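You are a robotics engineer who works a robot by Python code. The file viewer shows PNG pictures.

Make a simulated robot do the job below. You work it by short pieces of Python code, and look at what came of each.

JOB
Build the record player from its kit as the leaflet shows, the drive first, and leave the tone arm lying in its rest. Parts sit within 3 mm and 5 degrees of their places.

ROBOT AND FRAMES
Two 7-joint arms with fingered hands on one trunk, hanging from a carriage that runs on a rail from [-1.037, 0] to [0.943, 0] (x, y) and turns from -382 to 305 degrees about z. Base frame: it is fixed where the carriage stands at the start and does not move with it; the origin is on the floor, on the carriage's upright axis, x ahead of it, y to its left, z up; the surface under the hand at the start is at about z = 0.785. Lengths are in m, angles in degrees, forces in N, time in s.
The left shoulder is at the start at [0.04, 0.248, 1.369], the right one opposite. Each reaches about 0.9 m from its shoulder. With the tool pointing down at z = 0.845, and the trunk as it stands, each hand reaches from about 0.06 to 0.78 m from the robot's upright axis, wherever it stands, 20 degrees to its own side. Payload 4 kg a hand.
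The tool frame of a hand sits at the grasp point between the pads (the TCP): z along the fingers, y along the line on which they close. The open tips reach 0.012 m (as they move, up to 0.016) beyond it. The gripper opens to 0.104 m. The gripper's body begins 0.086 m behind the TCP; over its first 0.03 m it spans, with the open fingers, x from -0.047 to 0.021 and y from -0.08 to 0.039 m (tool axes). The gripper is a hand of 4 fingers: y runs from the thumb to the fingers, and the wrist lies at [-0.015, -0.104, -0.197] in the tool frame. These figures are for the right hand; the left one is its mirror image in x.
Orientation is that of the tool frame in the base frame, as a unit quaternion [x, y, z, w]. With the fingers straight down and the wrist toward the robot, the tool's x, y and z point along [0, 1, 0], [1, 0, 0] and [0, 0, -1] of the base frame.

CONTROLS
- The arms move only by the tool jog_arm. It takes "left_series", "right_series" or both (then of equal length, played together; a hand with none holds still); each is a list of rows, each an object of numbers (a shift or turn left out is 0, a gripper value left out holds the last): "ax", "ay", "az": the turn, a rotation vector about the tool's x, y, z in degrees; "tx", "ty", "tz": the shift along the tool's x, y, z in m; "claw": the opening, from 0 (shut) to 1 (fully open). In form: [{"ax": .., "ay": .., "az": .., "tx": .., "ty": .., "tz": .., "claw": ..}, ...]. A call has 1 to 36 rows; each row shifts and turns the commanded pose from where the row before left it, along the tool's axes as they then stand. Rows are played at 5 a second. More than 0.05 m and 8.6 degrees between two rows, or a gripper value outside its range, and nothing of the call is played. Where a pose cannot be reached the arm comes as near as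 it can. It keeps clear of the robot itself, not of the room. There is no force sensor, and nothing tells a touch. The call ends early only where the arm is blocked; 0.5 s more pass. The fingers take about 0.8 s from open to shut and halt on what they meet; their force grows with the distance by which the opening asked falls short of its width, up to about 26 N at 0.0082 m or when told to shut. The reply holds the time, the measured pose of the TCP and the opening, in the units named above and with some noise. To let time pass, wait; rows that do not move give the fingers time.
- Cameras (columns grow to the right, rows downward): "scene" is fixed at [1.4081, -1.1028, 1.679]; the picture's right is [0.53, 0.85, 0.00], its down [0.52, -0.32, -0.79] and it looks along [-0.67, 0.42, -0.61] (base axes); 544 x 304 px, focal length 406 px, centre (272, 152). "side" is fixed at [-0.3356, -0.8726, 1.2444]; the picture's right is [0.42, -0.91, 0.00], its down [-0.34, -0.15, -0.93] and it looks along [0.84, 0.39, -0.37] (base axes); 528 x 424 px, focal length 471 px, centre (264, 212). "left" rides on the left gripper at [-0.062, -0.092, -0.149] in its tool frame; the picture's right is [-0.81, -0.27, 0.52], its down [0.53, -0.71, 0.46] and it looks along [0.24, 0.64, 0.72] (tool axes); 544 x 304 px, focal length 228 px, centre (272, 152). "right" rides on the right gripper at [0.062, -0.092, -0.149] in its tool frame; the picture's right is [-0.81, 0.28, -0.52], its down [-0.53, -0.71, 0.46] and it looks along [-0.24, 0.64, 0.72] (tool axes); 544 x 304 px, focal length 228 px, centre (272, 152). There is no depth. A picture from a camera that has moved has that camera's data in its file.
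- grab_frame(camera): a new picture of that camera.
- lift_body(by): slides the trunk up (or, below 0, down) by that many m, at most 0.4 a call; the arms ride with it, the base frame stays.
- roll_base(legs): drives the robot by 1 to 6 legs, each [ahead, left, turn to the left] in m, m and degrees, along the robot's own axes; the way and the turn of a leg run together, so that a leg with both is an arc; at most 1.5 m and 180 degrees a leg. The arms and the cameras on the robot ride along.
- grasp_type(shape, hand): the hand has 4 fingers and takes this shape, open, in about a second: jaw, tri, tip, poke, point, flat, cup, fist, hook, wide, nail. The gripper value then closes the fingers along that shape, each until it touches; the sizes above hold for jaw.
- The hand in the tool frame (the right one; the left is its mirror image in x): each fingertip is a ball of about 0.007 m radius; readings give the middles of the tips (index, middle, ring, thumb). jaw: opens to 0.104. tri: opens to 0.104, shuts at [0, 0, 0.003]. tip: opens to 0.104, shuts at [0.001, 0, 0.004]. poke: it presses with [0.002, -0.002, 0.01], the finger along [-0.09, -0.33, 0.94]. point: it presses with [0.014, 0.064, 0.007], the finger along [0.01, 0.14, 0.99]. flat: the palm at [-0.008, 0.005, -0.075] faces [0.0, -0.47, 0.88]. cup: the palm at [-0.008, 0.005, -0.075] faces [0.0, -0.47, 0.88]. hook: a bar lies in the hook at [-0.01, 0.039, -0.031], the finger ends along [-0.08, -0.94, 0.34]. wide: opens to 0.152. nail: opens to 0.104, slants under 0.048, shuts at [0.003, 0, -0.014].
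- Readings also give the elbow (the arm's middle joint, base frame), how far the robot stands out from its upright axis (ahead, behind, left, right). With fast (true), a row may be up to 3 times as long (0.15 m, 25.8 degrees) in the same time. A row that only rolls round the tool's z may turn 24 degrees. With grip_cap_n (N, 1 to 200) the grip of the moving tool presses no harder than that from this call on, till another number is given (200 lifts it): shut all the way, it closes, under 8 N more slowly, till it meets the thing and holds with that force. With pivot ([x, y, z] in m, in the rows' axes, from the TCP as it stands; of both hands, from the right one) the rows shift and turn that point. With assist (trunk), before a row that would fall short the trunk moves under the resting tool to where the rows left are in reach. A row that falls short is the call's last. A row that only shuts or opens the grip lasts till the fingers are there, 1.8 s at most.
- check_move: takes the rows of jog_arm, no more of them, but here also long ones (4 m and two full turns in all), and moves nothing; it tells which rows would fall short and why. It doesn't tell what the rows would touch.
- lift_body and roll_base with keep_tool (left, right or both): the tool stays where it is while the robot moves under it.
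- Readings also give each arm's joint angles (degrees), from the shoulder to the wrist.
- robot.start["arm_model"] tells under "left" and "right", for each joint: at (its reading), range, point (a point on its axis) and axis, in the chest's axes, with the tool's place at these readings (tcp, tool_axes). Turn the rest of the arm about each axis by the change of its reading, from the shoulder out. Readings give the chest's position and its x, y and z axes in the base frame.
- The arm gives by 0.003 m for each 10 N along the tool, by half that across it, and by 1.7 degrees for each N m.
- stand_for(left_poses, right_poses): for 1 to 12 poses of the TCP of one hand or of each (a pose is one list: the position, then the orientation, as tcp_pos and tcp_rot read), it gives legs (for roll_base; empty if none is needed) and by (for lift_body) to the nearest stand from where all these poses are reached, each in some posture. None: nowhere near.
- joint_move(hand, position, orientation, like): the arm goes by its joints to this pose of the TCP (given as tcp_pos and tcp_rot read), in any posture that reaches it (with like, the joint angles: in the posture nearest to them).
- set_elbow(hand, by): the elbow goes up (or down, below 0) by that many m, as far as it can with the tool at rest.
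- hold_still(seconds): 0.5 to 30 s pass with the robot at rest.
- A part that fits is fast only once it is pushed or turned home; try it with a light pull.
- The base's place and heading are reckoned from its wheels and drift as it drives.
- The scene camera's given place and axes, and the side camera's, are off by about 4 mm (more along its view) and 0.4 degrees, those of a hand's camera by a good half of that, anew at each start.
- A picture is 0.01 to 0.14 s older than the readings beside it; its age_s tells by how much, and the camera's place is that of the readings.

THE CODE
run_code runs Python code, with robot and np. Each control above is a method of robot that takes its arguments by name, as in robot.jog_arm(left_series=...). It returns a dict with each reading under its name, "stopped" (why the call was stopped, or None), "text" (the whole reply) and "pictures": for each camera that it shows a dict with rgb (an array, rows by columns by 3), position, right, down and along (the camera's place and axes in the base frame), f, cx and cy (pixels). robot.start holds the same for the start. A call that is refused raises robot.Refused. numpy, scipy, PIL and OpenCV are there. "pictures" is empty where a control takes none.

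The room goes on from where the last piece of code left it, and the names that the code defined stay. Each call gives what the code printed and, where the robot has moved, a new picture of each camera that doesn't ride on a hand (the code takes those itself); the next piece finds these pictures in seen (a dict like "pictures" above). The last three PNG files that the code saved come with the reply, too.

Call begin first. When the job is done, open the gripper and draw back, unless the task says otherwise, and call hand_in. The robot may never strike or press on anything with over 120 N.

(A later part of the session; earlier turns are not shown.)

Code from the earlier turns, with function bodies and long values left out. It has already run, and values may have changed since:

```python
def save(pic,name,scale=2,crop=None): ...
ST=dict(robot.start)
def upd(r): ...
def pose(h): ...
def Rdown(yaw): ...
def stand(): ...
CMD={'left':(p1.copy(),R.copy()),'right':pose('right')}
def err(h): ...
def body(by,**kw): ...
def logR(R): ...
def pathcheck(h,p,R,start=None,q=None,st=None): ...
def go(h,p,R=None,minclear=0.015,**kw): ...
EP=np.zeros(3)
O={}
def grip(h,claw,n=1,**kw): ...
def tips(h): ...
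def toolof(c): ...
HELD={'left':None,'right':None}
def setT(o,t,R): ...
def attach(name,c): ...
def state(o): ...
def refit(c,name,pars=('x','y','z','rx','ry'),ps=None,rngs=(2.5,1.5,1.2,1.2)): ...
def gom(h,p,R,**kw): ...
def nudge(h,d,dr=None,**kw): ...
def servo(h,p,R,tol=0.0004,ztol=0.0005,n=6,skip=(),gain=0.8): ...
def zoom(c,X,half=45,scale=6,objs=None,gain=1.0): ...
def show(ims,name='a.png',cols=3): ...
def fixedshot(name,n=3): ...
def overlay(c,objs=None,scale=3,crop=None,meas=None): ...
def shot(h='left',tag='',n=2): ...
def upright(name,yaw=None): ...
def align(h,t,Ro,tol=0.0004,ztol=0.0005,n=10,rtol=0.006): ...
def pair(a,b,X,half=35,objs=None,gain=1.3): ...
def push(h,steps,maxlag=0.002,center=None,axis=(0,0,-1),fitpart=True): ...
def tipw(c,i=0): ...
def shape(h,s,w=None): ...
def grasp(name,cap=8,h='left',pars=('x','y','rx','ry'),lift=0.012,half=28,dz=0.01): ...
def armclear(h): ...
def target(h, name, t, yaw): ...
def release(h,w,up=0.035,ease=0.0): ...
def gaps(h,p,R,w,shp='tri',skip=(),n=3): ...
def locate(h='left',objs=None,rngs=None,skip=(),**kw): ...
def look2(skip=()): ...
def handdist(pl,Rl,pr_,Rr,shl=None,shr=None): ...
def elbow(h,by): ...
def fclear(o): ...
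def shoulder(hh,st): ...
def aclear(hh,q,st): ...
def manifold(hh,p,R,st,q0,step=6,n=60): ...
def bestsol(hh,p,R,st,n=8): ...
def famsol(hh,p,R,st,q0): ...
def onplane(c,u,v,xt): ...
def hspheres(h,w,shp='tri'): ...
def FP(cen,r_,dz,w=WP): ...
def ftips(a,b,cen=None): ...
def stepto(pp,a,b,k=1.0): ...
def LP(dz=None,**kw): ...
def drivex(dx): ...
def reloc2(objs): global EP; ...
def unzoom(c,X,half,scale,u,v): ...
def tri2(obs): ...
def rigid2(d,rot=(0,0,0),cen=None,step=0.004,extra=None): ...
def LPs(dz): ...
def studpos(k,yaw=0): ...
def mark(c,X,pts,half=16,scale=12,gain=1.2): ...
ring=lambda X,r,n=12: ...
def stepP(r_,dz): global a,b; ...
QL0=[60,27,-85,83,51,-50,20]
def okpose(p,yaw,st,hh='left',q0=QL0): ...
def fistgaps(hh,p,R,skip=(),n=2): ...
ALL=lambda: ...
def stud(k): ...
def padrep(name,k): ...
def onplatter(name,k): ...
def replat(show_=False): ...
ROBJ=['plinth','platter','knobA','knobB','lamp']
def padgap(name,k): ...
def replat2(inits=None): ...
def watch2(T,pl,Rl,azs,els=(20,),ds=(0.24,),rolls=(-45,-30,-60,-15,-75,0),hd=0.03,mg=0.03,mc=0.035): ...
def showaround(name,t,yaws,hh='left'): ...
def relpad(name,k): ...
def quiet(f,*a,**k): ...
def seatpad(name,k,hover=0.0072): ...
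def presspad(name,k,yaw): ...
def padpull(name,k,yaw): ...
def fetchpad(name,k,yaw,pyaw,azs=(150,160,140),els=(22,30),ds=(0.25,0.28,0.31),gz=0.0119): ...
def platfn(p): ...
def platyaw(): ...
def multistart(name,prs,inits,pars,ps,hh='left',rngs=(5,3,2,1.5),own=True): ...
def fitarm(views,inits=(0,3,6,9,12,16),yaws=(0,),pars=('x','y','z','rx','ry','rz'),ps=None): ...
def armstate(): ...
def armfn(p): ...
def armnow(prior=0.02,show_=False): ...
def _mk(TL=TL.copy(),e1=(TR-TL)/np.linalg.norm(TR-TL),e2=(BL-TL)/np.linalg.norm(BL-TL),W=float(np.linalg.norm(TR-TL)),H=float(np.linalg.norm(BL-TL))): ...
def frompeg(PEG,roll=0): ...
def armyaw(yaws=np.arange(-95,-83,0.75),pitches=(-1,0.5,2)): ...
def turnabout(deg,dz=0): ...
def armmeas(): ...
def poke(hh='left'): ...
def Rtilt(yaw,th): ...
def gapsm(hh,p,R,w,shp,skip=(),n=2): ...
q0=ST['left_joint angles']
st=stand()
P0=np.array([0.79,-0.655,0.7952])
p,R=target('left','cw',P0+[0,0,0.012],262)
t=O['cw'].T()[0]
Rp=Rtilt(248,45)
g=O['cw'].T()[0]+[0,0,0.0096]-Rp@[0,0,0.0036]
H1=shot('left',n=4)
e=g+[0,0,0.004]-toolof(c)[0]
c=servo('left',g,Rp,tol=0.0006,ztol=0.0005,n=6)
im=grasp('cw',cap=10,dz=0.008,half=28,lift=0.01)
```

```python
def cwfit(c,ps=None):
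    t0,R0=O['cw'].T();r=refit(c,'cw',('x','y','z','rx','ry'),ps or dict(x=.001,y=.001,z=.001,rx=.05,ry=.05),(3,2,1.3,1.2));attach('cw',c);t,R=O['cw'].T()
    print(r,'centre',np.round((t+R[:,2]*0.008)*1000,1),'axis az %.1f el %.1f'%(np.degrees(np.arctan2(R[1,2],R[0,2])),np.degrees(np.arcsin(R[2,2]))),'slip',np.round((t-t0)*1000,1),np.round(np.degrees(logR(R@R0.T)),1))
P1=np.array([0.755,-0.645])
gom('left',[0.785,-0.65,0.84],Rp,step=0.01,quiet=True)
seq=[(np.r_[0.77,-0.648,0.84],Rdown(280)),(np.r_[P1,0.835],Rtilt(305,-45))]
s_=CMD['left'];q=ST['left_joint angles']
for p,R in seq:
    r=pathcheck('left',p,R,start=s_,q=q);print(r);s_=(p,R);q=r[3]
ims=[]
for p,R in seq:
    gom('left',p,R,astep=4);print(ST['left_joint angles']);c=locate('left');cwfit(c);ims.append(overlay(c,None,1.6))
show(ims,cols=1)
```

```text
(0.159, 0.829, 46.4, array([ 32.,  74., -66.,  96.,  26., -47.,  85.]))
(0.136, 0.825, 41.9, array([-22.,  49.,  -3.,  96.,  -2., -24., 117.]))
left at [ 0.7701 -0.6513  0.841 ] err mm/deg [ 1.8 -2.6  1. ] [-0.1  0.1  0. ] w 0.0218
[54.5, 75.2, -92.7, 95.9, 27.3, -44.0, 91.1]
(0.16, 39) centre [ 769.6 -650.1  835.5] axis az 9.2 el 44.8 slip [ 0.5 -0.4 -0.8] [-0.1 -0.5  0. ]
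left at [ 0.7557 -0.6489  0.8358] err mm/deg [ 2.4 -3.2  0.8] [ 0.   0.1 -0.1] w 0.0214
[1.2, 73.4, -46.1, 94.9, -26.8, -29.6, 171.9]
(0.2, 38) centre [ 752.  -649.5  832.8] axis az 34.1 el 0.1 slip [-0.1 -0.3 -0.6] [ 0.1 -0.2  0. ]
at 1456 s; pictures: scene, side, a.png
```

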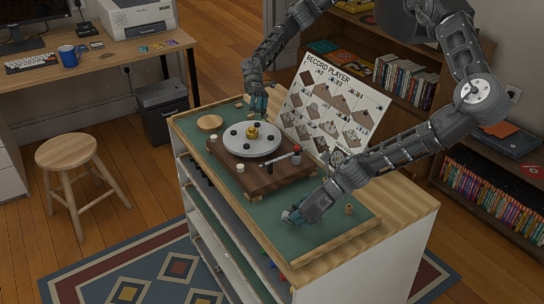

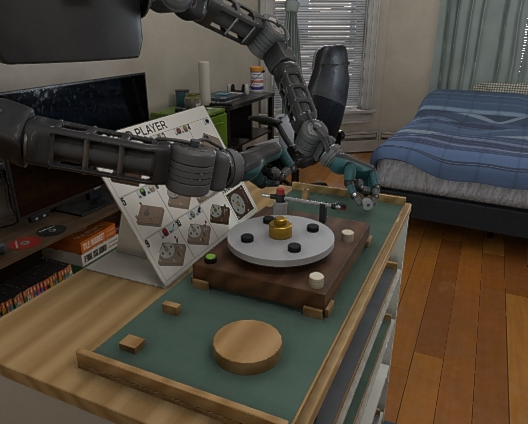

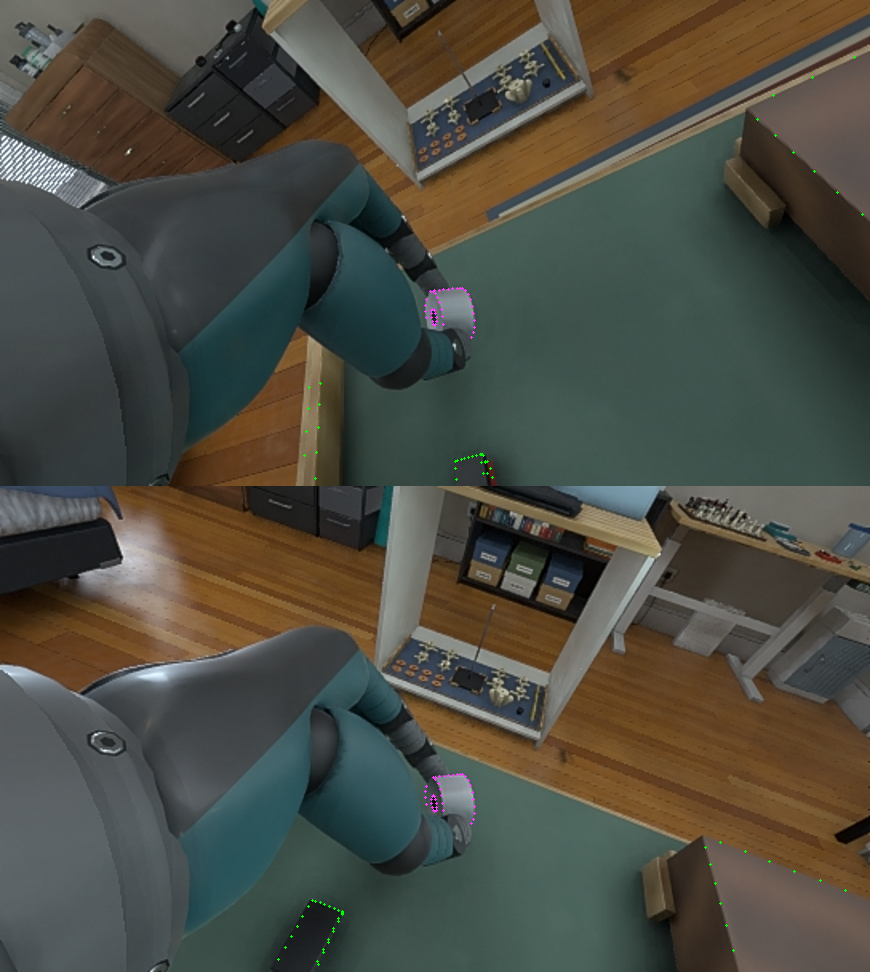

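```python
elbow('left',-0.02)
def cwc(): t,R=O['cw'].T();return t+R[:,2]*0.008
c=locate('left');cwfit(c)
print(gapsm('left',toolof(c)[0]-[0,0,cwc()[2]-0.808],toolof(c)[1],0.04,'tip',('cw',),2))
go('left',CMD['left'][0]-[0,0,cwc()[2]-0.812],step=0.006);c=locate('left');cwfit(c);print(ST['left_joint angles'])
for i in range(4):
    z0=cwc()[2];dz=min(0.002,max(z0-0.8081,0.0008));nudge('left',[0,0,-dz],check=False);c=locate('left');cwfit(c)
    if z0-cwc()[2]<0.4*dz or cwc()[2]<0.8082: break
show([zoom(c,cwc(),40,6,o_,1.3) for o_ in(None,[])],cols=2)
```

```text
left [-8.8, 69.4, -32.3, 95.0, -23.7, -27.8, 163.0] [0.9829, -0.2572, 1.1845] 0.155 (array([ 2.2, -3.4,  1.5]), array([-0.1, -0. , -0.2]))
(0.2, 37) centre [ 751.5 -649.7  832.8] axis az 34.1 el 0.0 slip [-0.  -0.3 -0.3] [-0.   0.1  0. ]
[('head', 23.2), ('rim', 44.8), ('mat', 10.1)]
left at [ 0.7553 -0.6479  0.815 ] err mm/deg [ 2.  -2.2  0.8] [-0.1 -0.  -0.2] w 0.0214
(0.22, 38) centre [ 751.4 -649.7  811.3] axis az 34.1 el 0.3 slip [ 0.1  0.  -0.1] [ 0.3 -0.4 -0. ]
[-11.9, 62.3, -25.8, 91.0, -24.0, -24.6, 156.0]
(0.26, 39) centre [ 753.1 -649.3  811.3] axis az 34.1 el 0.9 slip [-0.3  0.1  0.3] [ 0.1 -0.4 -0. ]
at 1458 s; pictures: scene, side, a.png
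```

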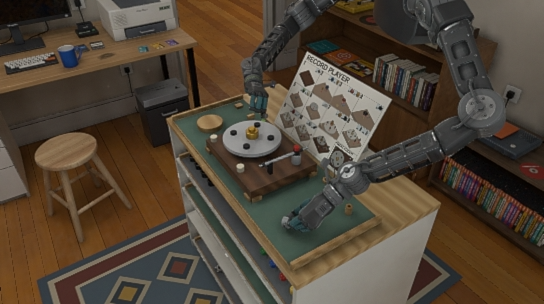

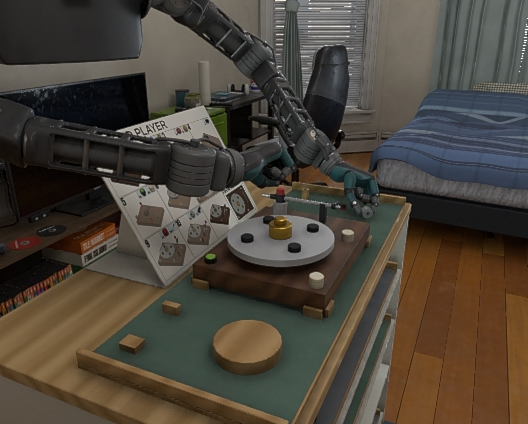

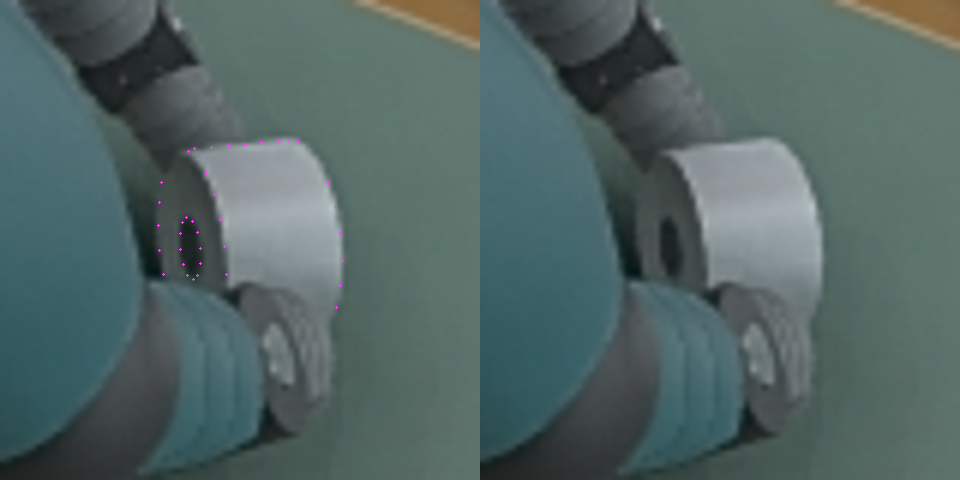

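```python
print(pose('left')[0],CMD['left'][0],tips('left'))
for i in range(2):
    nudge('left',[0,0,-0.0018],check=False);c=locate('left');cwfit(c);print(pose('left')[0],err('left'))
    if cwc()[2]<0.8085: break
sc=fixedshot('scene');s=fixedshot('side')
show([zoom(s,cwc(),30,9,[],1.4),zoom(sc,cwc(),30,9,[],1.4)],cols=2)
```

```text
[ 0.7561 -0.6481  0.8151] [ 0.7533 -0.6457  0.8122] [[-0.0004  0.015   0.0045]
 [ 0.0092 -0.0022 -0.058 ]
 [ 0.0252 -0.0037 -0.0659]
 [-0.0022 -0.0202  0.0027]]
(0.28, 40) centre [ 752.9 -650.4  809. ] axis az 34.2 el 0.4 slip [ 0.  -0.1  0.4] [-0.5  0.3 -0. ]
[ 0.7564 -0.6484  0.812 ] (array([ 3.1, -2.7,  1.6]), array([-0.1, -0.1, -0.2]))
(0.3, 41) centre [ 752.9 -650.2  809. ] axis az 34.3 el 0.1 slip [-0.  -0.   0.7] [-0.2  0.2 -0. ]
[ 0.7564 -0.6485  0.8115] (array([ 3.1, -2.8,  2.9]), array([-0.2,  0.1, -0.1]))
at 1459 s; pictures: scene, side, a.png
```

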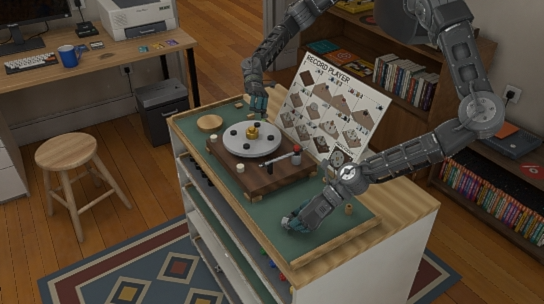

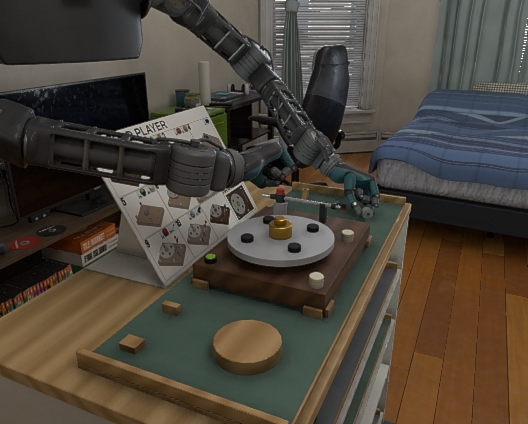

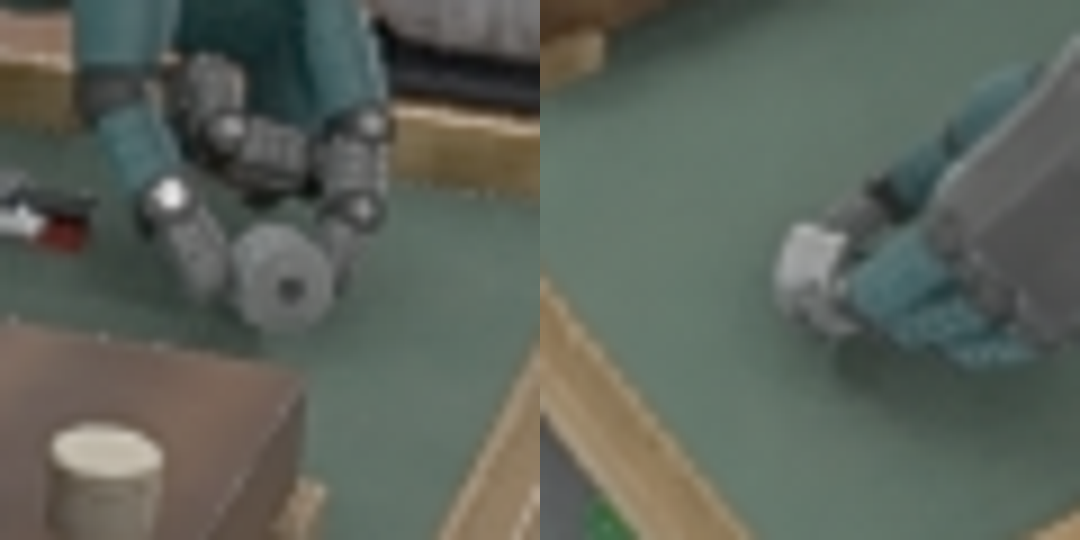

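```python
nudge('left',[0,0,0.001],check=False)
for w_ in(0.026,0.034): grip('left',w_/0.104)
HELD['left']=None;O['cw'].use=False
def cwlie(c):
    t0,R0=O['cw'].T();r=refit(c,'cw',('x','y','z','rx','ry'),dict(x=.002,y=.002,z=.001,rx=.05,ry=.05),(4,2.5,1.3,1.2));t,R=O['cw'].T()
    print(r,'centre',np.round(cwc()*1000,1),'axis az %.1f el %.1f'%(np.degrees(np.arctan2(R[1,2],R[0,2])),np.degrees(np.arcsin(R[2,2]))),'moved',np.round((t-t0)*1000,1),'tips',np.round((tipw(c,0)-cwc())*1000,1),np.round((tipw(c,3)-cwc())*1000,1))
c=locate('left');cwlie(c)
upd(robot.hold_still(seconds=2));c=locate('left');cwlie(c)
for th in(-30,-15,0):
    R=Rtilt(304,th) if th else Rdown(304);p=cwc()*[1,1,0]+[0,0,0.8085]-R@[0,0,0.0036];pc,Rc=toolof(c)
    nudge('left',p-pc,logR(R@Rc.T),astep=3,step=0.004);c=locate('left');cwlie(c)
print(ST['left_joint angles'])
show([zoom(c,cwc(),40,6,o_,1.3) for o_ in(None,[])],cols=2)
```

```text
(0.31, 54) centre [ 753.4 -650.7  808.5] axis az 34.3 el -0.4 moved [ 0.5 -0.4 -0.5] tips [ 15.4 -18.   -0.9] [-12.6  22.4   0.7]
(0.31, 54) centre [ 753.4 -650.8  808.4] axis az 34.3 el -0.3 moved [ 0.  -0.1 -0.1] tips [ 15.4 -17.9  -0.8] [-12.5  22.5   0.8]
(0.39, 50) centre [ 753.1 -650.9  808.7] axis az 34.3 el 0.3 moved [-0.3 -0.1  0.3] tips [ 13.3 -20.   -0.3] [-14.5  20.4   1.3]
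(0.42, 41) centre [ 752.8 -651.3  808.2] axis az 34.3 el 0.4 moved [-0.3 -0.4 -0.5] tips [ 14.  -18.4  -0.8] [-14.3  21.8   0.7]
(0.32, 30) centre [ 752.8 -651.5  806.8] axis az 34.3 el 0.1 moved [ 0.  -0.2 -1.4] tips [ 13.2 -19.6   0.7] [-15.1  20.6   2.1]
[19.4, 58.1, -45.4, 89.9, 18.6, -68.7, 94.6]
at 1468 s; pictures: scene, side, a.png
```

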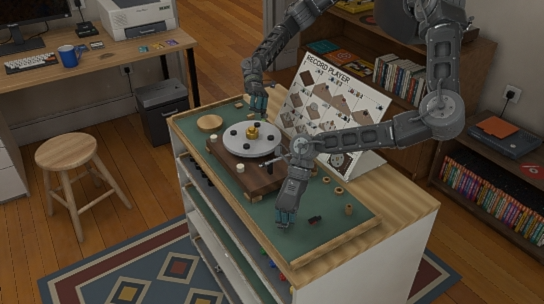

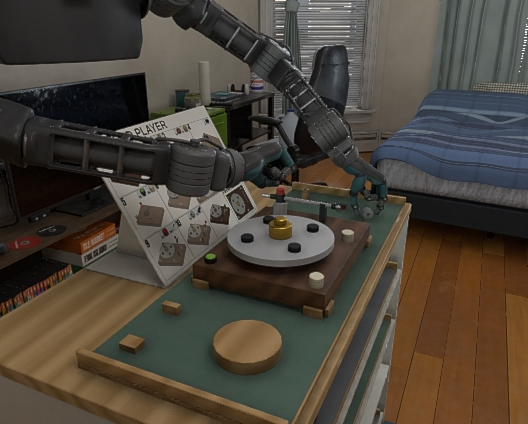

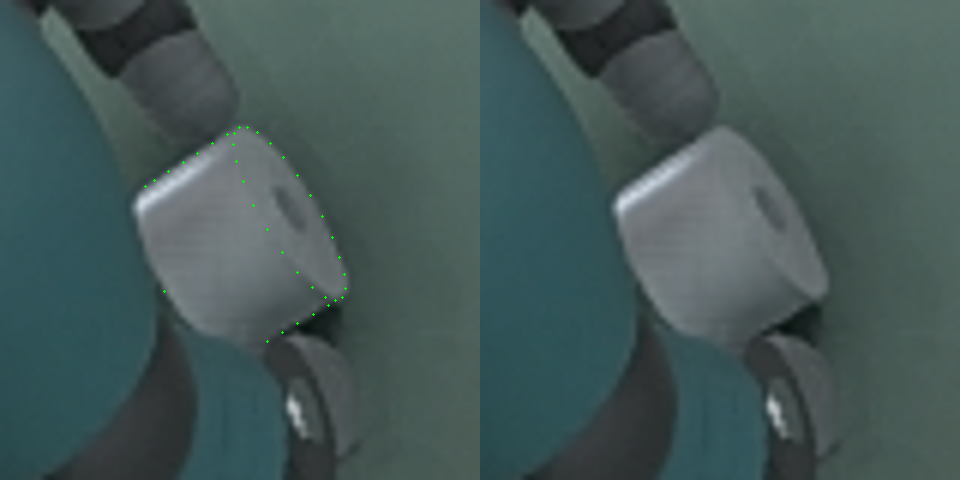

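```python
import inspect
print({k:(O[k].on,O[k].use) for k in O})
print(CMD['left'][0],CMD['right'][0],EP,ST['left_width'],ST['left_joint angles'],ST['right_joint angles'],ST['left_elbow'],armclear('left'))
```

```text
{'plinth': (True, True), 'knobA': (True, True), 'knobB': (True, True), 'padA': (False, False), 'padB': (False, False), 'padC': (False, False), 'padD': (False, False), 'cap': (True, True), 'pulley': (True, True), 'cw': (True, False), 'idler': (True, True), 'weight': (True, False), 'bearing': (True, True), 'post': (True, True), 'stand': (True, True), 'sub': (True, False), 'rim': (True, True), 'restring': (True, True), 'postring': (True, True), 'rest': (True, True), 'head': (True, False), 'motor': (True, True), 'hand_left': (False, False), 'hand_right': (True, False), 'shaft': (True, False), 'platter': (True, True), 'arm': (True, True), 'lamp': (True, True), 'riml': (False, False), 'blk1': (False, False), 'blk2': (True, True)}
[ 0.7487 -0.6511  0.8113] [ 0.4488 -0.561   0.9529] [0.0015 0.0005 0.0003] 0.0339 [19.4, 58.1, -45.4, 89.9, 18.6, -68.7, 94.6] [52.5, 12.5, -78.2, 65.4, -34.1, 32.7, 66.5] [0.9222, -0.3151, 1.1458] 0.145
at 1468 s; pictures: none, as the robot has not moved
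```

```python
c=locate('left',skip=['cw']);cwlie(c);X=cwc()
save(c,'a.png',2)
show([zoom(c,X,40,6,['cw'],1.3),zoom(c,X,40,6,[],1.3)],'b.png',2)
print(toolof(c)[0],np.round(toolof(c)[1],2),tips('left'))
```

```text
(0.33, 32) centre [ 753.2 -651.7  806.1] axis az 34.3 el -0.1 moved [ 0.4 -0.2 -0.6] tips [ 12.8 -19.4   1.4] [-15.5  20.8   2.7]
[ 0.7526 -0.6511  0.8118] [[ 0.83  0.56 -0.  ]
 [ 0.56 -0.83  0.  ]
 [ 0.   -0.   -1.  ]] [[ 0.      0.0241  0.0042]
 [ 0.0083 -0.004  -0.047 ]
 [ 0.0251 -0.0071 -0.0548]
 [-0.0011 -0.025   0.003 ]]
at 1468 s; pictures: a.png, b.png
```

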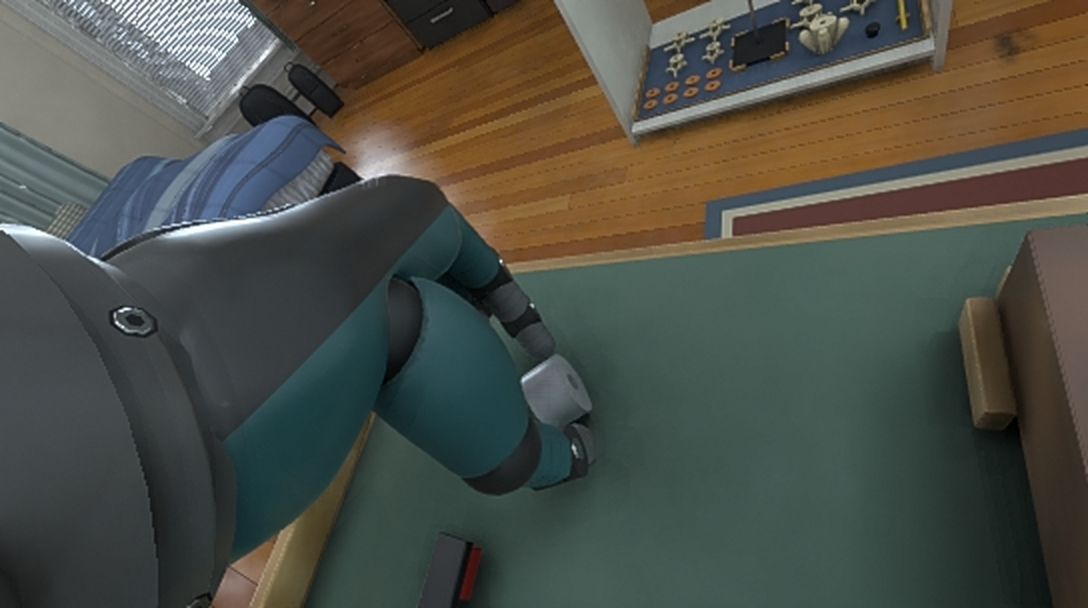

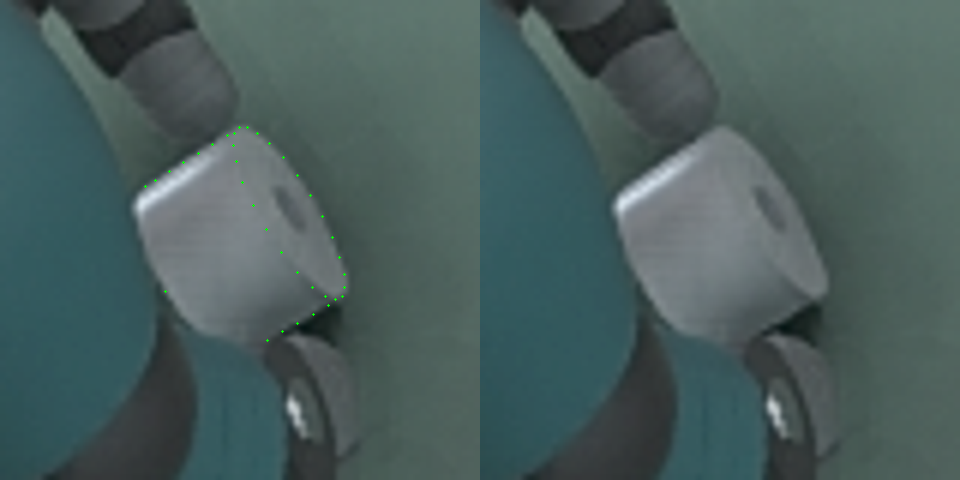

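```python
t,R=O['cw'].T();t=t.copy();t[2]+=0.8081-cwc()[2];setT(O['cw'],t,R)
grip('left',0,grip_cap_n=10);c=locate('left',skip=['cw']);cwlie(c);print(ST['left_width'],tips('left')[[0,3]]);i0=zoom(c,X,36,5,['cw'],1.3)
attach('cw',c)
body(0.012);c=locate('left');cwfit(c);print(ST['left_width'],tips('left')[[0,3]]);i1=zoom(c,cwc(),36,5,['cw'],1.3)
show([i0,i1,zoom(c,cwc(),36,5,[],1.3)],'a.png',3)
print(HELD['left'][1]+HELD['left'][2][:,2]*0.008,HELD['left'][2][:,2])
```

```text
(0.29, 25) centre [ 752.  -650.   806.5] axis az 34.3 el -0.1 moved [-1.2  1.7 -1.6] tips [  8.4 -12.9   1.3] [-9.4 14.3  2.4]
0.0197 [[ 0.      0.014   0.0038]
 [ 0.0003 -0.0185  0.0028]]
(0.18, 25) centre [ 751.6 -651.2  817.4] axis az 34.3 el -0.4 slip [ 0.4 -0.3 -0.6] [-0.1  0.3 -0. ]
0.0194 [[-0.0008  0.0147  0.0037]
 [ 0.0003 -0.0185  0.0028]]
[ 0.0003 -0.0009  0.0058] [ 0.9999 -0.0072  0.0076]
at 1470 s; pictures: scene, side, a.png
```

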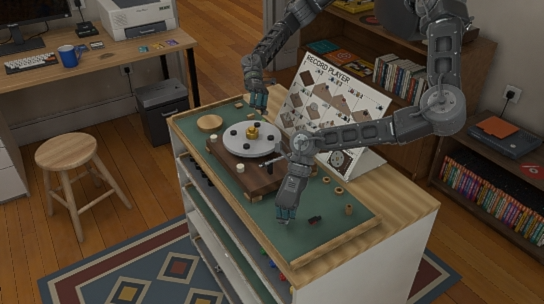

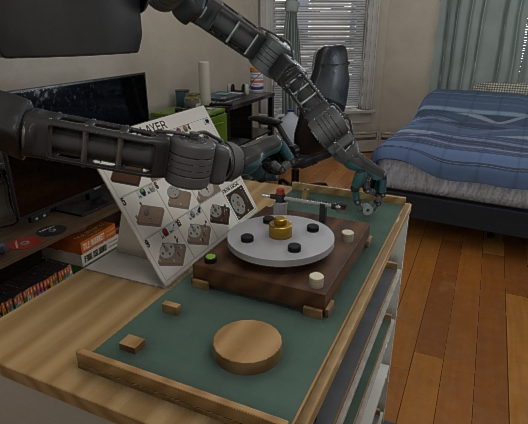

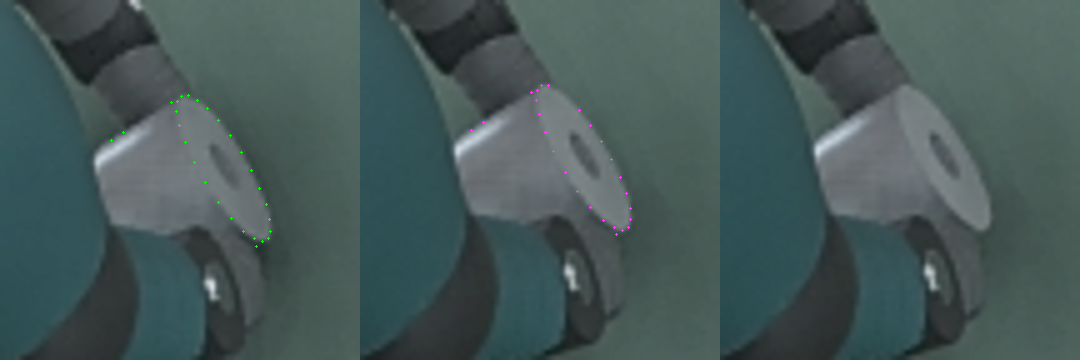

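```python
nudge('left',[0,0,0.04],step=0.008);c=locate('left');cwfit(c);print(ST['left_width'],tips('left')[[0,3]])
ta,Ra=O['arm'].T();print(armstate(),O['arm'].p)
st=stand();print(st)
for yaw in(180,0,270):
    for p in([0.5773,-0.435,0.888],[0.5773,-0.461,0.888],[0.5773,-0.43,0.93]):
        print(yaw,p,okpose(p,yaw,st),gaps('left',np.array(p),Rdown(yaw),0.026,'tip',skip=('cw',)),round(handdist(np.array(p),Rdown(yaw),*CMD['right']),3))
save(c,'a.png',2)
```

```text
(0.12, 25) centre [ 753.2 -651.3  857.2] axis az 34.3 el -0.5 slip [ 0.2 -0.1 -0.4] [-0.   0.1 -0. ]
0.0194 [[-0.0008  0.0147  0.0037]
 [ 0.0003 -0.0185  0.0028]]
hub [ 577. -493.  873.] pitch(front down) -0.5 roll 0.5 yaw -90.9 {'x': np.float64(0.5770034923434644), 'y': np.float64(-0.4930369232313183), 'z': np.float64(0.8729775630191687), 'rx': 0.0, 'ry': 0.0, 'rz': 0.0, 'za': 0.009, 'rh': 0.0109, 'hh': np.float64(0.01749948123540932), 'rb': np.float64(0.003167157522793984), 'rt': 0.004, 'c0': np.float64(0.11916100947866043), 'rc': np.float64(0.006350296527797912), 'c1': np.float64(0.1278283069007902), 'rp': 0.0022, 'c2': np.float64(0.13688447941464008), 'rr': np.float64(0.0054435861485473665), 'd1': np.float64(0.024128381170603543), 'rs': np.float64(0.003413262691415204), 'd2': np.float64(0.042206181690806484), 'l0': np.float64(0.12043300922028531), 'l1': np.float64(0.12746062956610904), 'ly': np.float64(0.023838850794762476), 'lz': np.float64(0.012590858420298263)}
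(0.5, np.float64(-113.04210261374088), 1.3294)
180 [0.5773, -0.435, 0.888] (25.8, 0.082) [('arm', 15.4), ('cap', 24.3), ('post', 32.7)] 0.105
180 [0.5773, -0.461, 0.888] (30.2, 0.081) [('arm', 9.2), ('cap', 12.1), ('post', 18.2)] 0.09
180 [0.5773, -0.43, 0.93] (20.0, 0.166) [('arm', 42.6), ('cap', 55.0), ('post', 62.9)] 0.102
0 [0.5773, -0.435, 0.888] None [('arm', 15.5), ('plinth', 38.2), ('post', 40.6)] 0.009
0 [0.5773, -0.461, 0.888] None [('arm', 9.2), ('post', 18.4), ('cap', 22.3)] -0.002
0 [0.5773, -0.43, 0.93] None [('arm', 42.4), ('cap', 55.0), ('post', 63.0)] 0.023
270 [0.5773, -0.435, 0.888] (12.7, 0.032) [('arm', -8.4), ('cap', 1.1), ('post', 8.7)] 0.125
270 [0.5773, -0.461, 0.888] (15.9, 0.044) [('cap', -12.1), ('arm', -10.5), ('post', -9.3)] 0.111
270 [0.5773, -0.43, 0.93] (6.5, 0.021) [('cap', 30.8), ('arm', 33.7), ('post', 39.1)] 0.12
at 1472 s; pictures: scene, side, a.png
```

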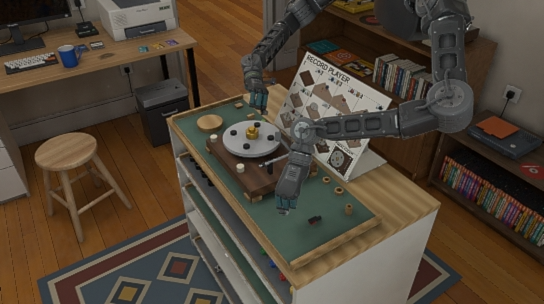

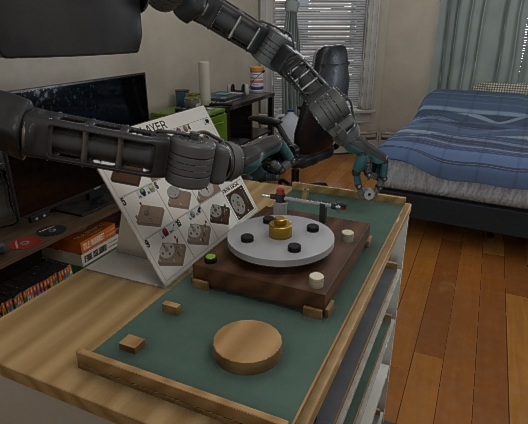

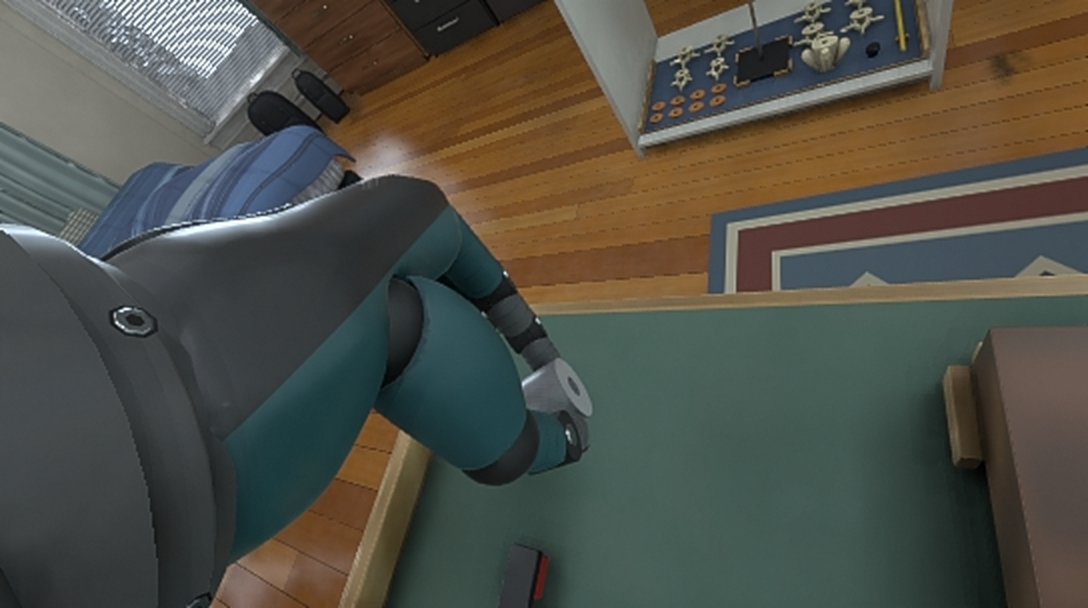

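```python
nudge('left',[0,0,0.05],step=0.012)
p1=np.array([0.72,-0.56,0.92]);p2=np.array([0.66,-0.45,0.92]);p3=np.array([0.5773,-0.432,0.905])
k=pathcheck('left',p1,Rdown(240));print(k)
k2=pathcheck('left',p2,Rdown(180),start=(p1,Rdown(240)),q=k[3]);print(k2)
k3=pathcheck('left',p3,Rdown(180),start=(p2,Rdown(180)),q=k2[3]);print(k3)
print(famsol('left',p3,Rdown(180),stand(),QL0),QL0)
```

```text
(0.169, 0.903, 27.8, array([  9.,  91., -46., 116.,  39., -26.,  50.]))
(0.116, 0.909, 25.0, array([  8.,  89., -45., 119., 106., -32., -59.]))
(0.091, 0.894, 23.2, array([ 12.,  74., -45., 121.,  80., -40., -35.]))
(23.2, 0.09, [-14, 47, -7, 121, 67, -66, -45], [0.94, -0.2, 1.1]) [60, 27, -85, 83, 51, -50, 20]
at 1473 s; pictures: scene, side
```

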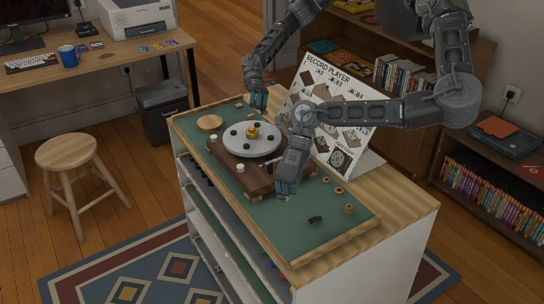

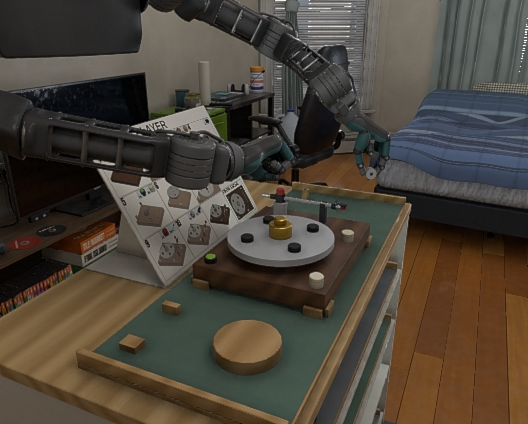

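```python
go('left',p1,Rdown(240),step=0.02,astep=5);print(ST['left_joint angles'],armclear('left'))
go('left',p2,Rdown(180),step=0.02,astep=5);print(ST['left_joint angles'],armclear('left'),ST['left_width'])
a,b=look2();cwfit(a);save(a,'a.png',2);save(b,'b.png',2)
```

```text
left at [ 0.723  -0.5619  0.9232] err mm/deg [ 3.  -1.9  3.2] [-0.  -0.1 -0.1] w 0.0194
[9.6, 91.8, -46.3, 116.4, 39.9, -25.7, 49.7] 0.21
left at [ 0.6596 -0.4497  0.9215] err mm/deg [-0.4  0.3  1.5] [-0.2  0.  -0.3] w 0.0194
[5.4, 89.8, -41.7, 119.3, 107.2, -32.1, -59.6] 0.192 0.0194
(0.23, 24) centre [ 663.  -451.2  915.1] axis az -89.9 el -0.6 slip [-0.1 -0.2  0.1] [ 0.2  0.2 -0. ]
at 1479 s; pictures: scene, side, a.png, b.png
```

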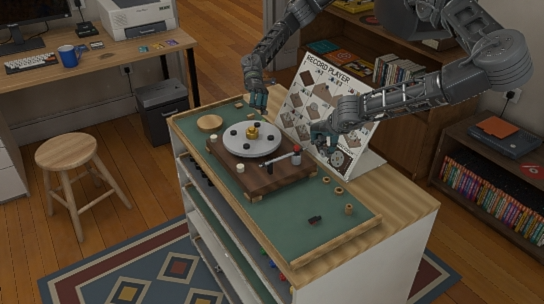

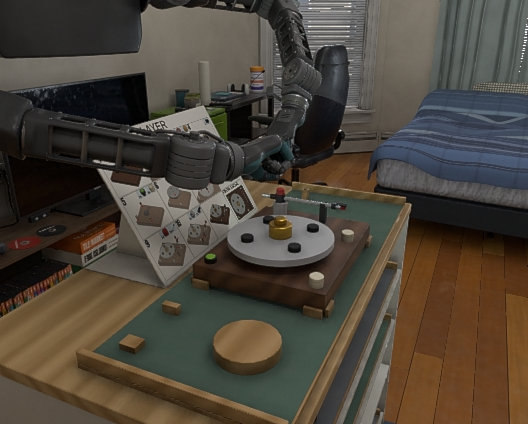

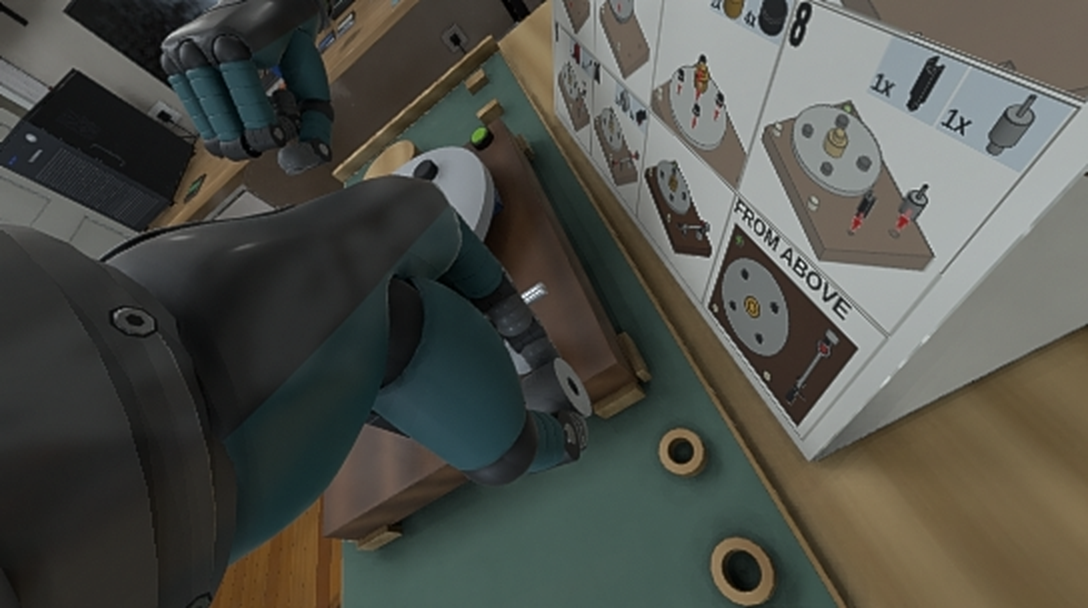

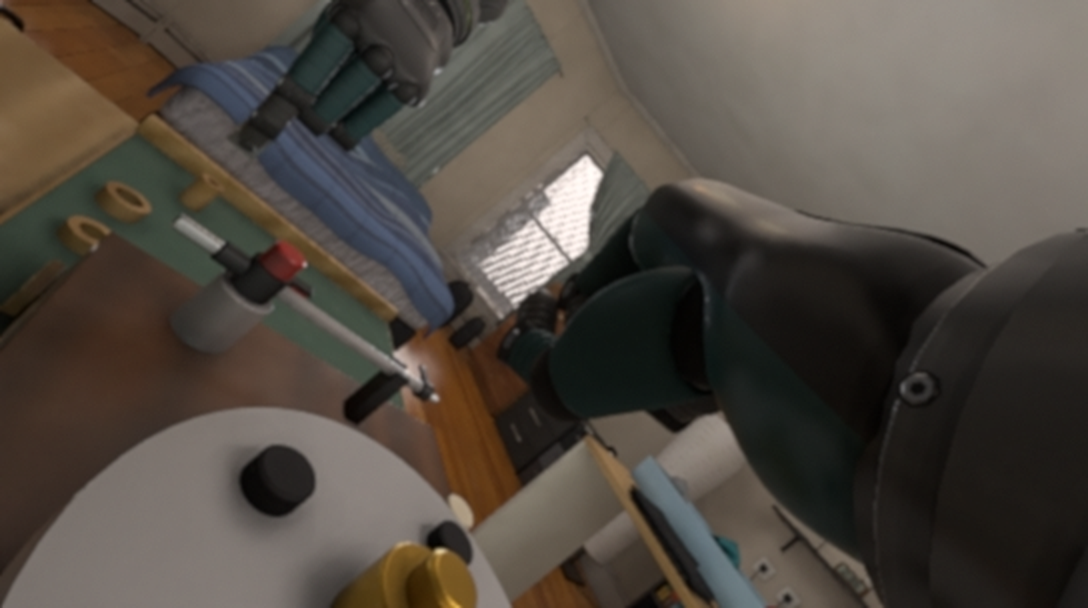

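```python
save(a,'c.png',6,crop=(300,60,460,230))
prs=[]
for yw,p in((250,[0.60,-0.50,0.94]),(215,[0.585,-0.47,0.935]),(180,[0.5773,-0.44,0.925])):
    p=np.array(p);print(yw,gaps('left',p,Rdown(yw),0.026,'tip',skip=('cw',)),handdist(p,Rdown(yw),*CMD['right']),pathcheck('left',p,Rdown(yw))[:3])
```

```text
250 [('cap', 32.5), ('post', 41.2), ('arm', 42.2)] 0.10595503936332898 (0.104, 0.912, 13.5)
215 [('cap', 22.0), ('post', 29.5), ('arm', 33.5)] 0.08220923445026194 (0.101, 0.914, 15.7)
180 [('arm', 35.0), ('cap', 44.4), ('post', 52.2)] 0.09544187899937293 (0.107, 0.911, 22.2)
at 1479 s; pictures: c.png
```

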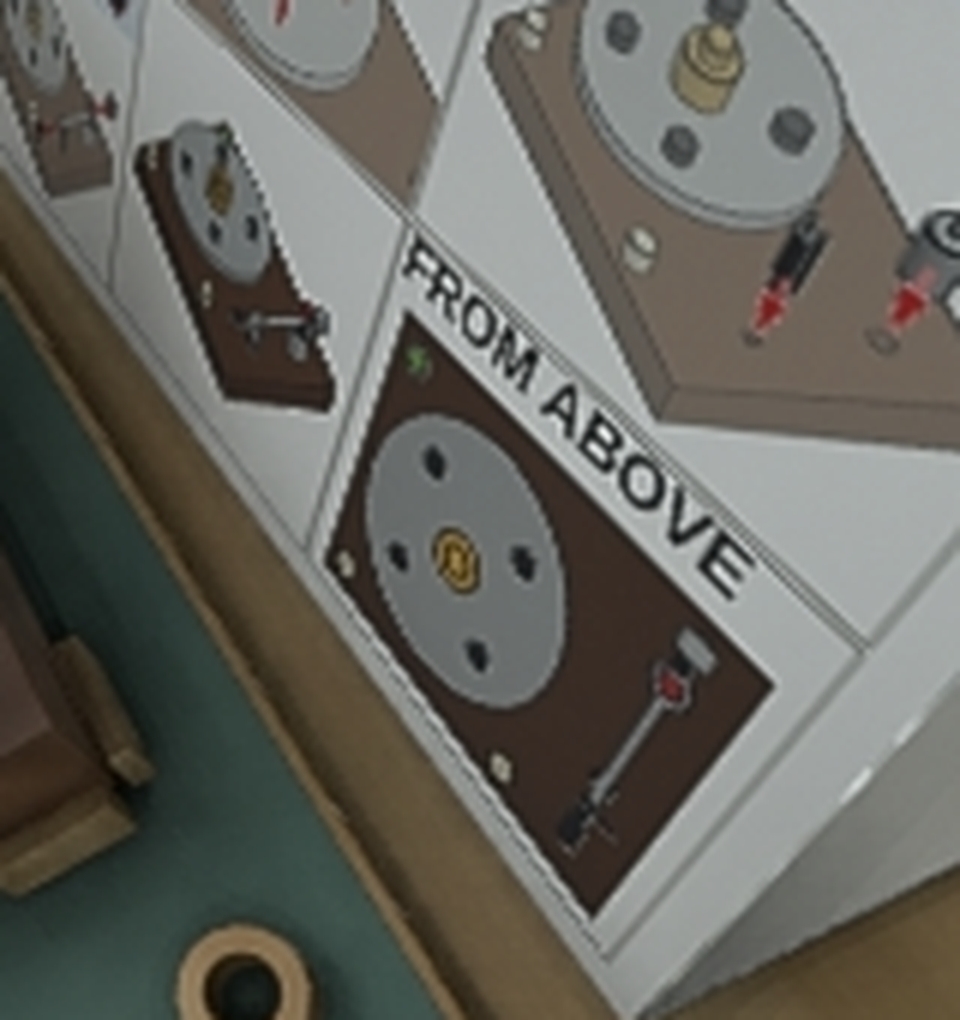

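```python
prs=[]
for yw,p in((250,[0.60,-0.50,0.94]),(215,[0.585,-0.47,0.935]),(180,[0.5773,-0.435,0.925])):
    if yw==250: go('left',[0.66,-0.46,0.94],Rdown(200),step=0.02,astep=5,quiet=True)
    go('left',p,Rdown(yw),step=0.02,astep=5,quiet=True);prs.append(look2());print(ST['left_joint angles'],armclear('left'),ST['left_width'])
print(HELD['left'][1]+HELD['left'][2][:,2]*0.008,HELD['left'][2][:,2])
ims=multistart('cw',prs,[([0,0,dz],[0,0,0]) for dz in(-0.003,0,0.003)],('x','y','z','rx','ry'),dict(x=.002,y=.002,z=.002,rx=.04,ry=.04))
print(HELD['left'][1]+HELD['left'][2][:,2]*0.008,HELD['left'][2][:,2]);show(ims,'a.png',2)
show([zoom(p[1],toolof(p[0])[0],30,7,[],1.7) for p in prs],'b.png',3)
```

```text
[12.6, 73.4, -43.9, 130.7, 22.9, -60.6, 67.3] 0.126 0.0194
[15.9, 79.7, -48.5, 128.5, 44.0, -37.7, 27.1] 0.143 0.0193
[21.6, 77.5, -52.8, 122.7, 83.7, -38.7, -34.7] 0.158 0.0193
[ 0.0007 -0.0006  0.0062] [ 0.9999 -0.0072  0.0132]
3.34 (0.37, 110) cw pos [ 581.  -429.1  920.6] tilt [  0.3 -57.3] yaw 0.7
3.34 (0.36, 111) cw pos [ 581.  -429.1  920.6] tilt [  0.3 -57.3] yaw 0.7
2.92 (0.48, 99) cw pos [ 580.7 -429.2  920.2] tilt [  0.3 -57.3] yaw 0.8
[-0.     -0.0009  0.0054] [ 1.     -0.0072  0.0039]
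at 1487 s; pictures: scene, side, a.png, b.png
```

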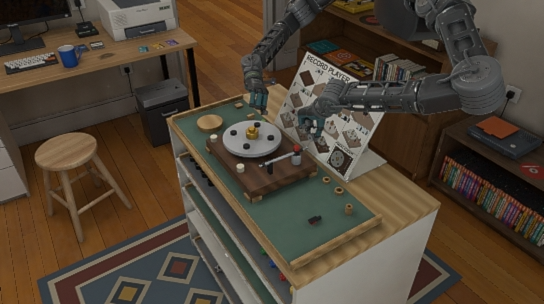

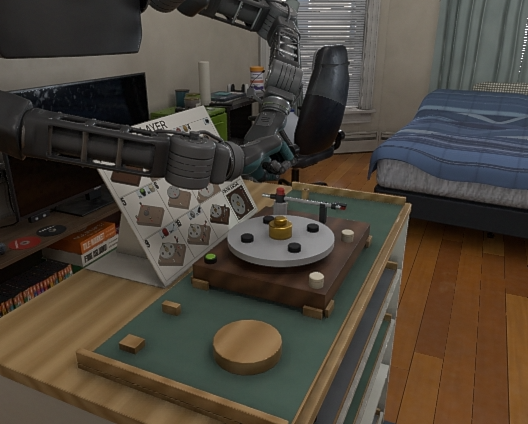

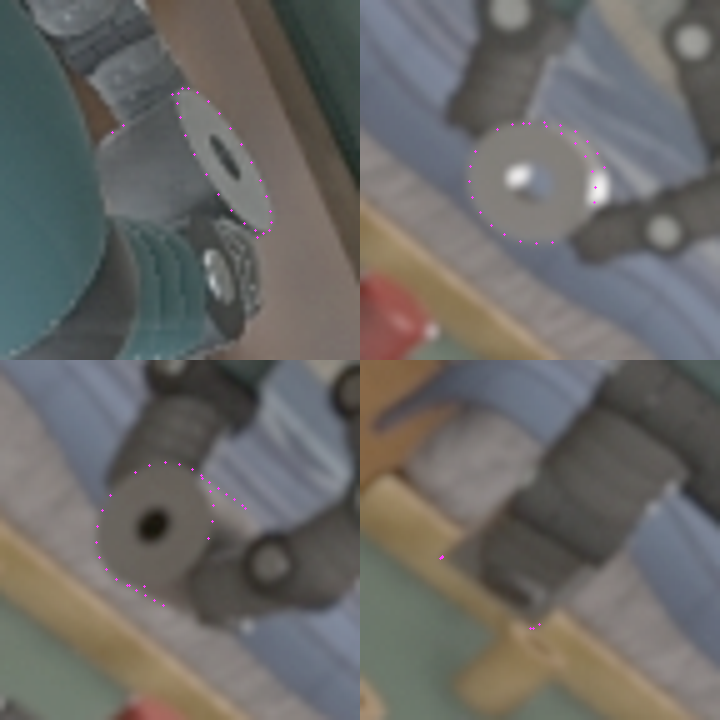

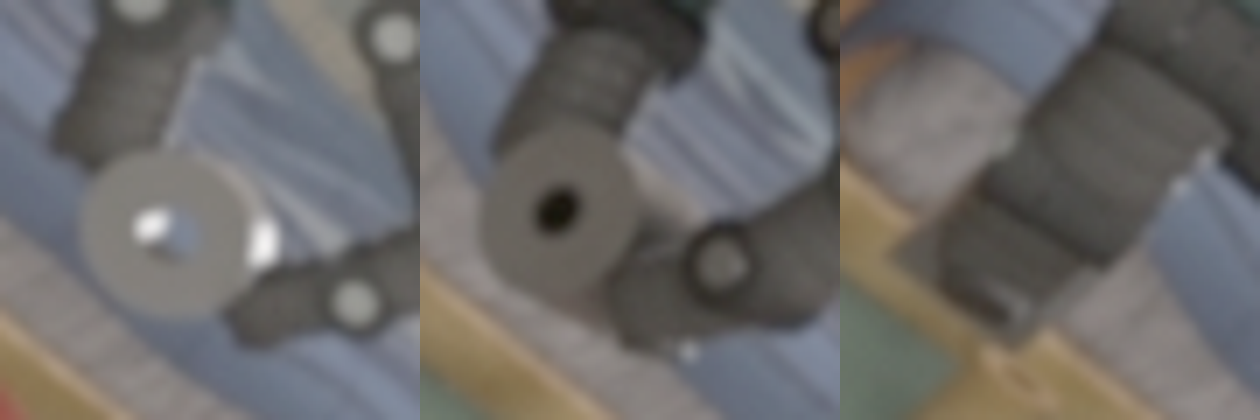

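```python
def stub(d): t,R=O['arm'].T();return t+R@np.array([-d,0,O['arm'].p['za']])
print(np.round(stub(0.0422)*1000,1),np.round(stub(0.024)*1000,1))
a,b=armmeas();print(np.round(stub(0.0422)*1000,1),np.round(stub(0.024)*1000,1),a['fit'],b['fit'])
show(pair(a,b,stub(0.03),35),'a.png',2);save(overlay(a,None,2),'b.png',1);print(ROBJ)
```

```text
[ 577.6 -450.8  881.6] [ 577.3 -469.   881.8]
1.10 (0.44, 110) hub [ 577.  -492.8  872.8] pitch(front down) -0.2 roll -0.0 yaw -90.7
[ 577.5 -450.5  881.7] [ 577.3 -468.7  881.8] {'plinth': (0.31, 45), 'knobA': (0.39, 25), 'restring': (0.3, 10), 'rest': (0.34, 58), 'motor': (0.11, 3), 'platter': (0.27, 32), 'lamp': (0.19, 44), 'blk2': (0.28, 36)} {'plinth': (0.58, 19), 'platter': (0.34, 75), 'knobA': (0.38, 12)}
['plinth', 'platter', 'knobA', 'knobB', 'lamp']
at 1487 s; pictures: a.png, b.png
```

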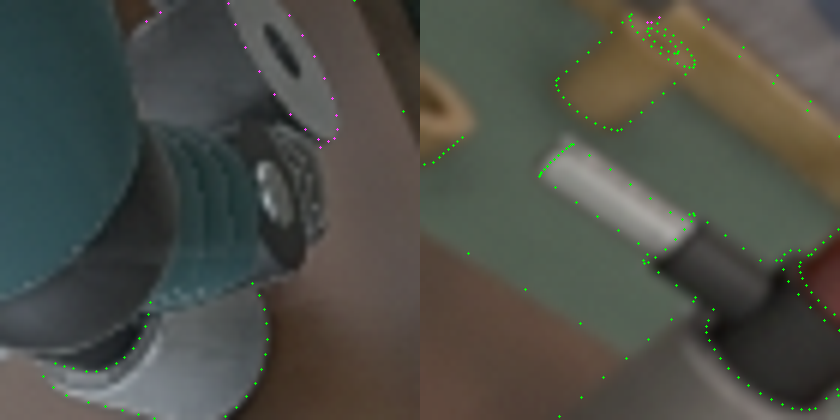

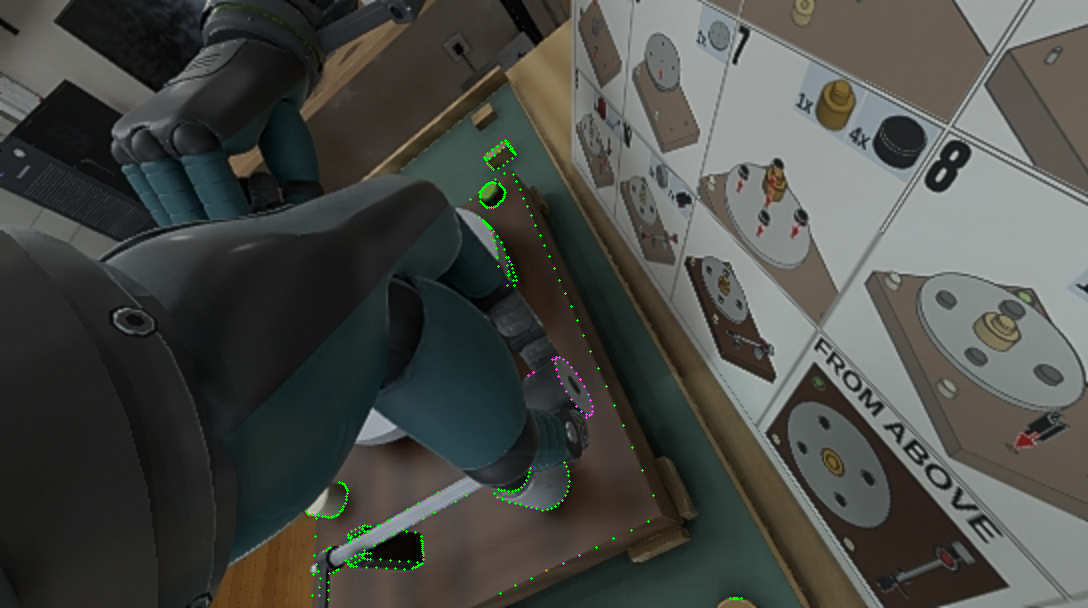

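```python
show([zoom(p[0],stub(0.03),35,6,['arm','post','cap'],1.3) for p in prs[:2]]+[zoom(p[0],stub(-0.10),35,6,['arm','rest'],1.3) for p in prs[:2]],'a.png',2)
```

```text
at 1487 s; pictures: a.png
```

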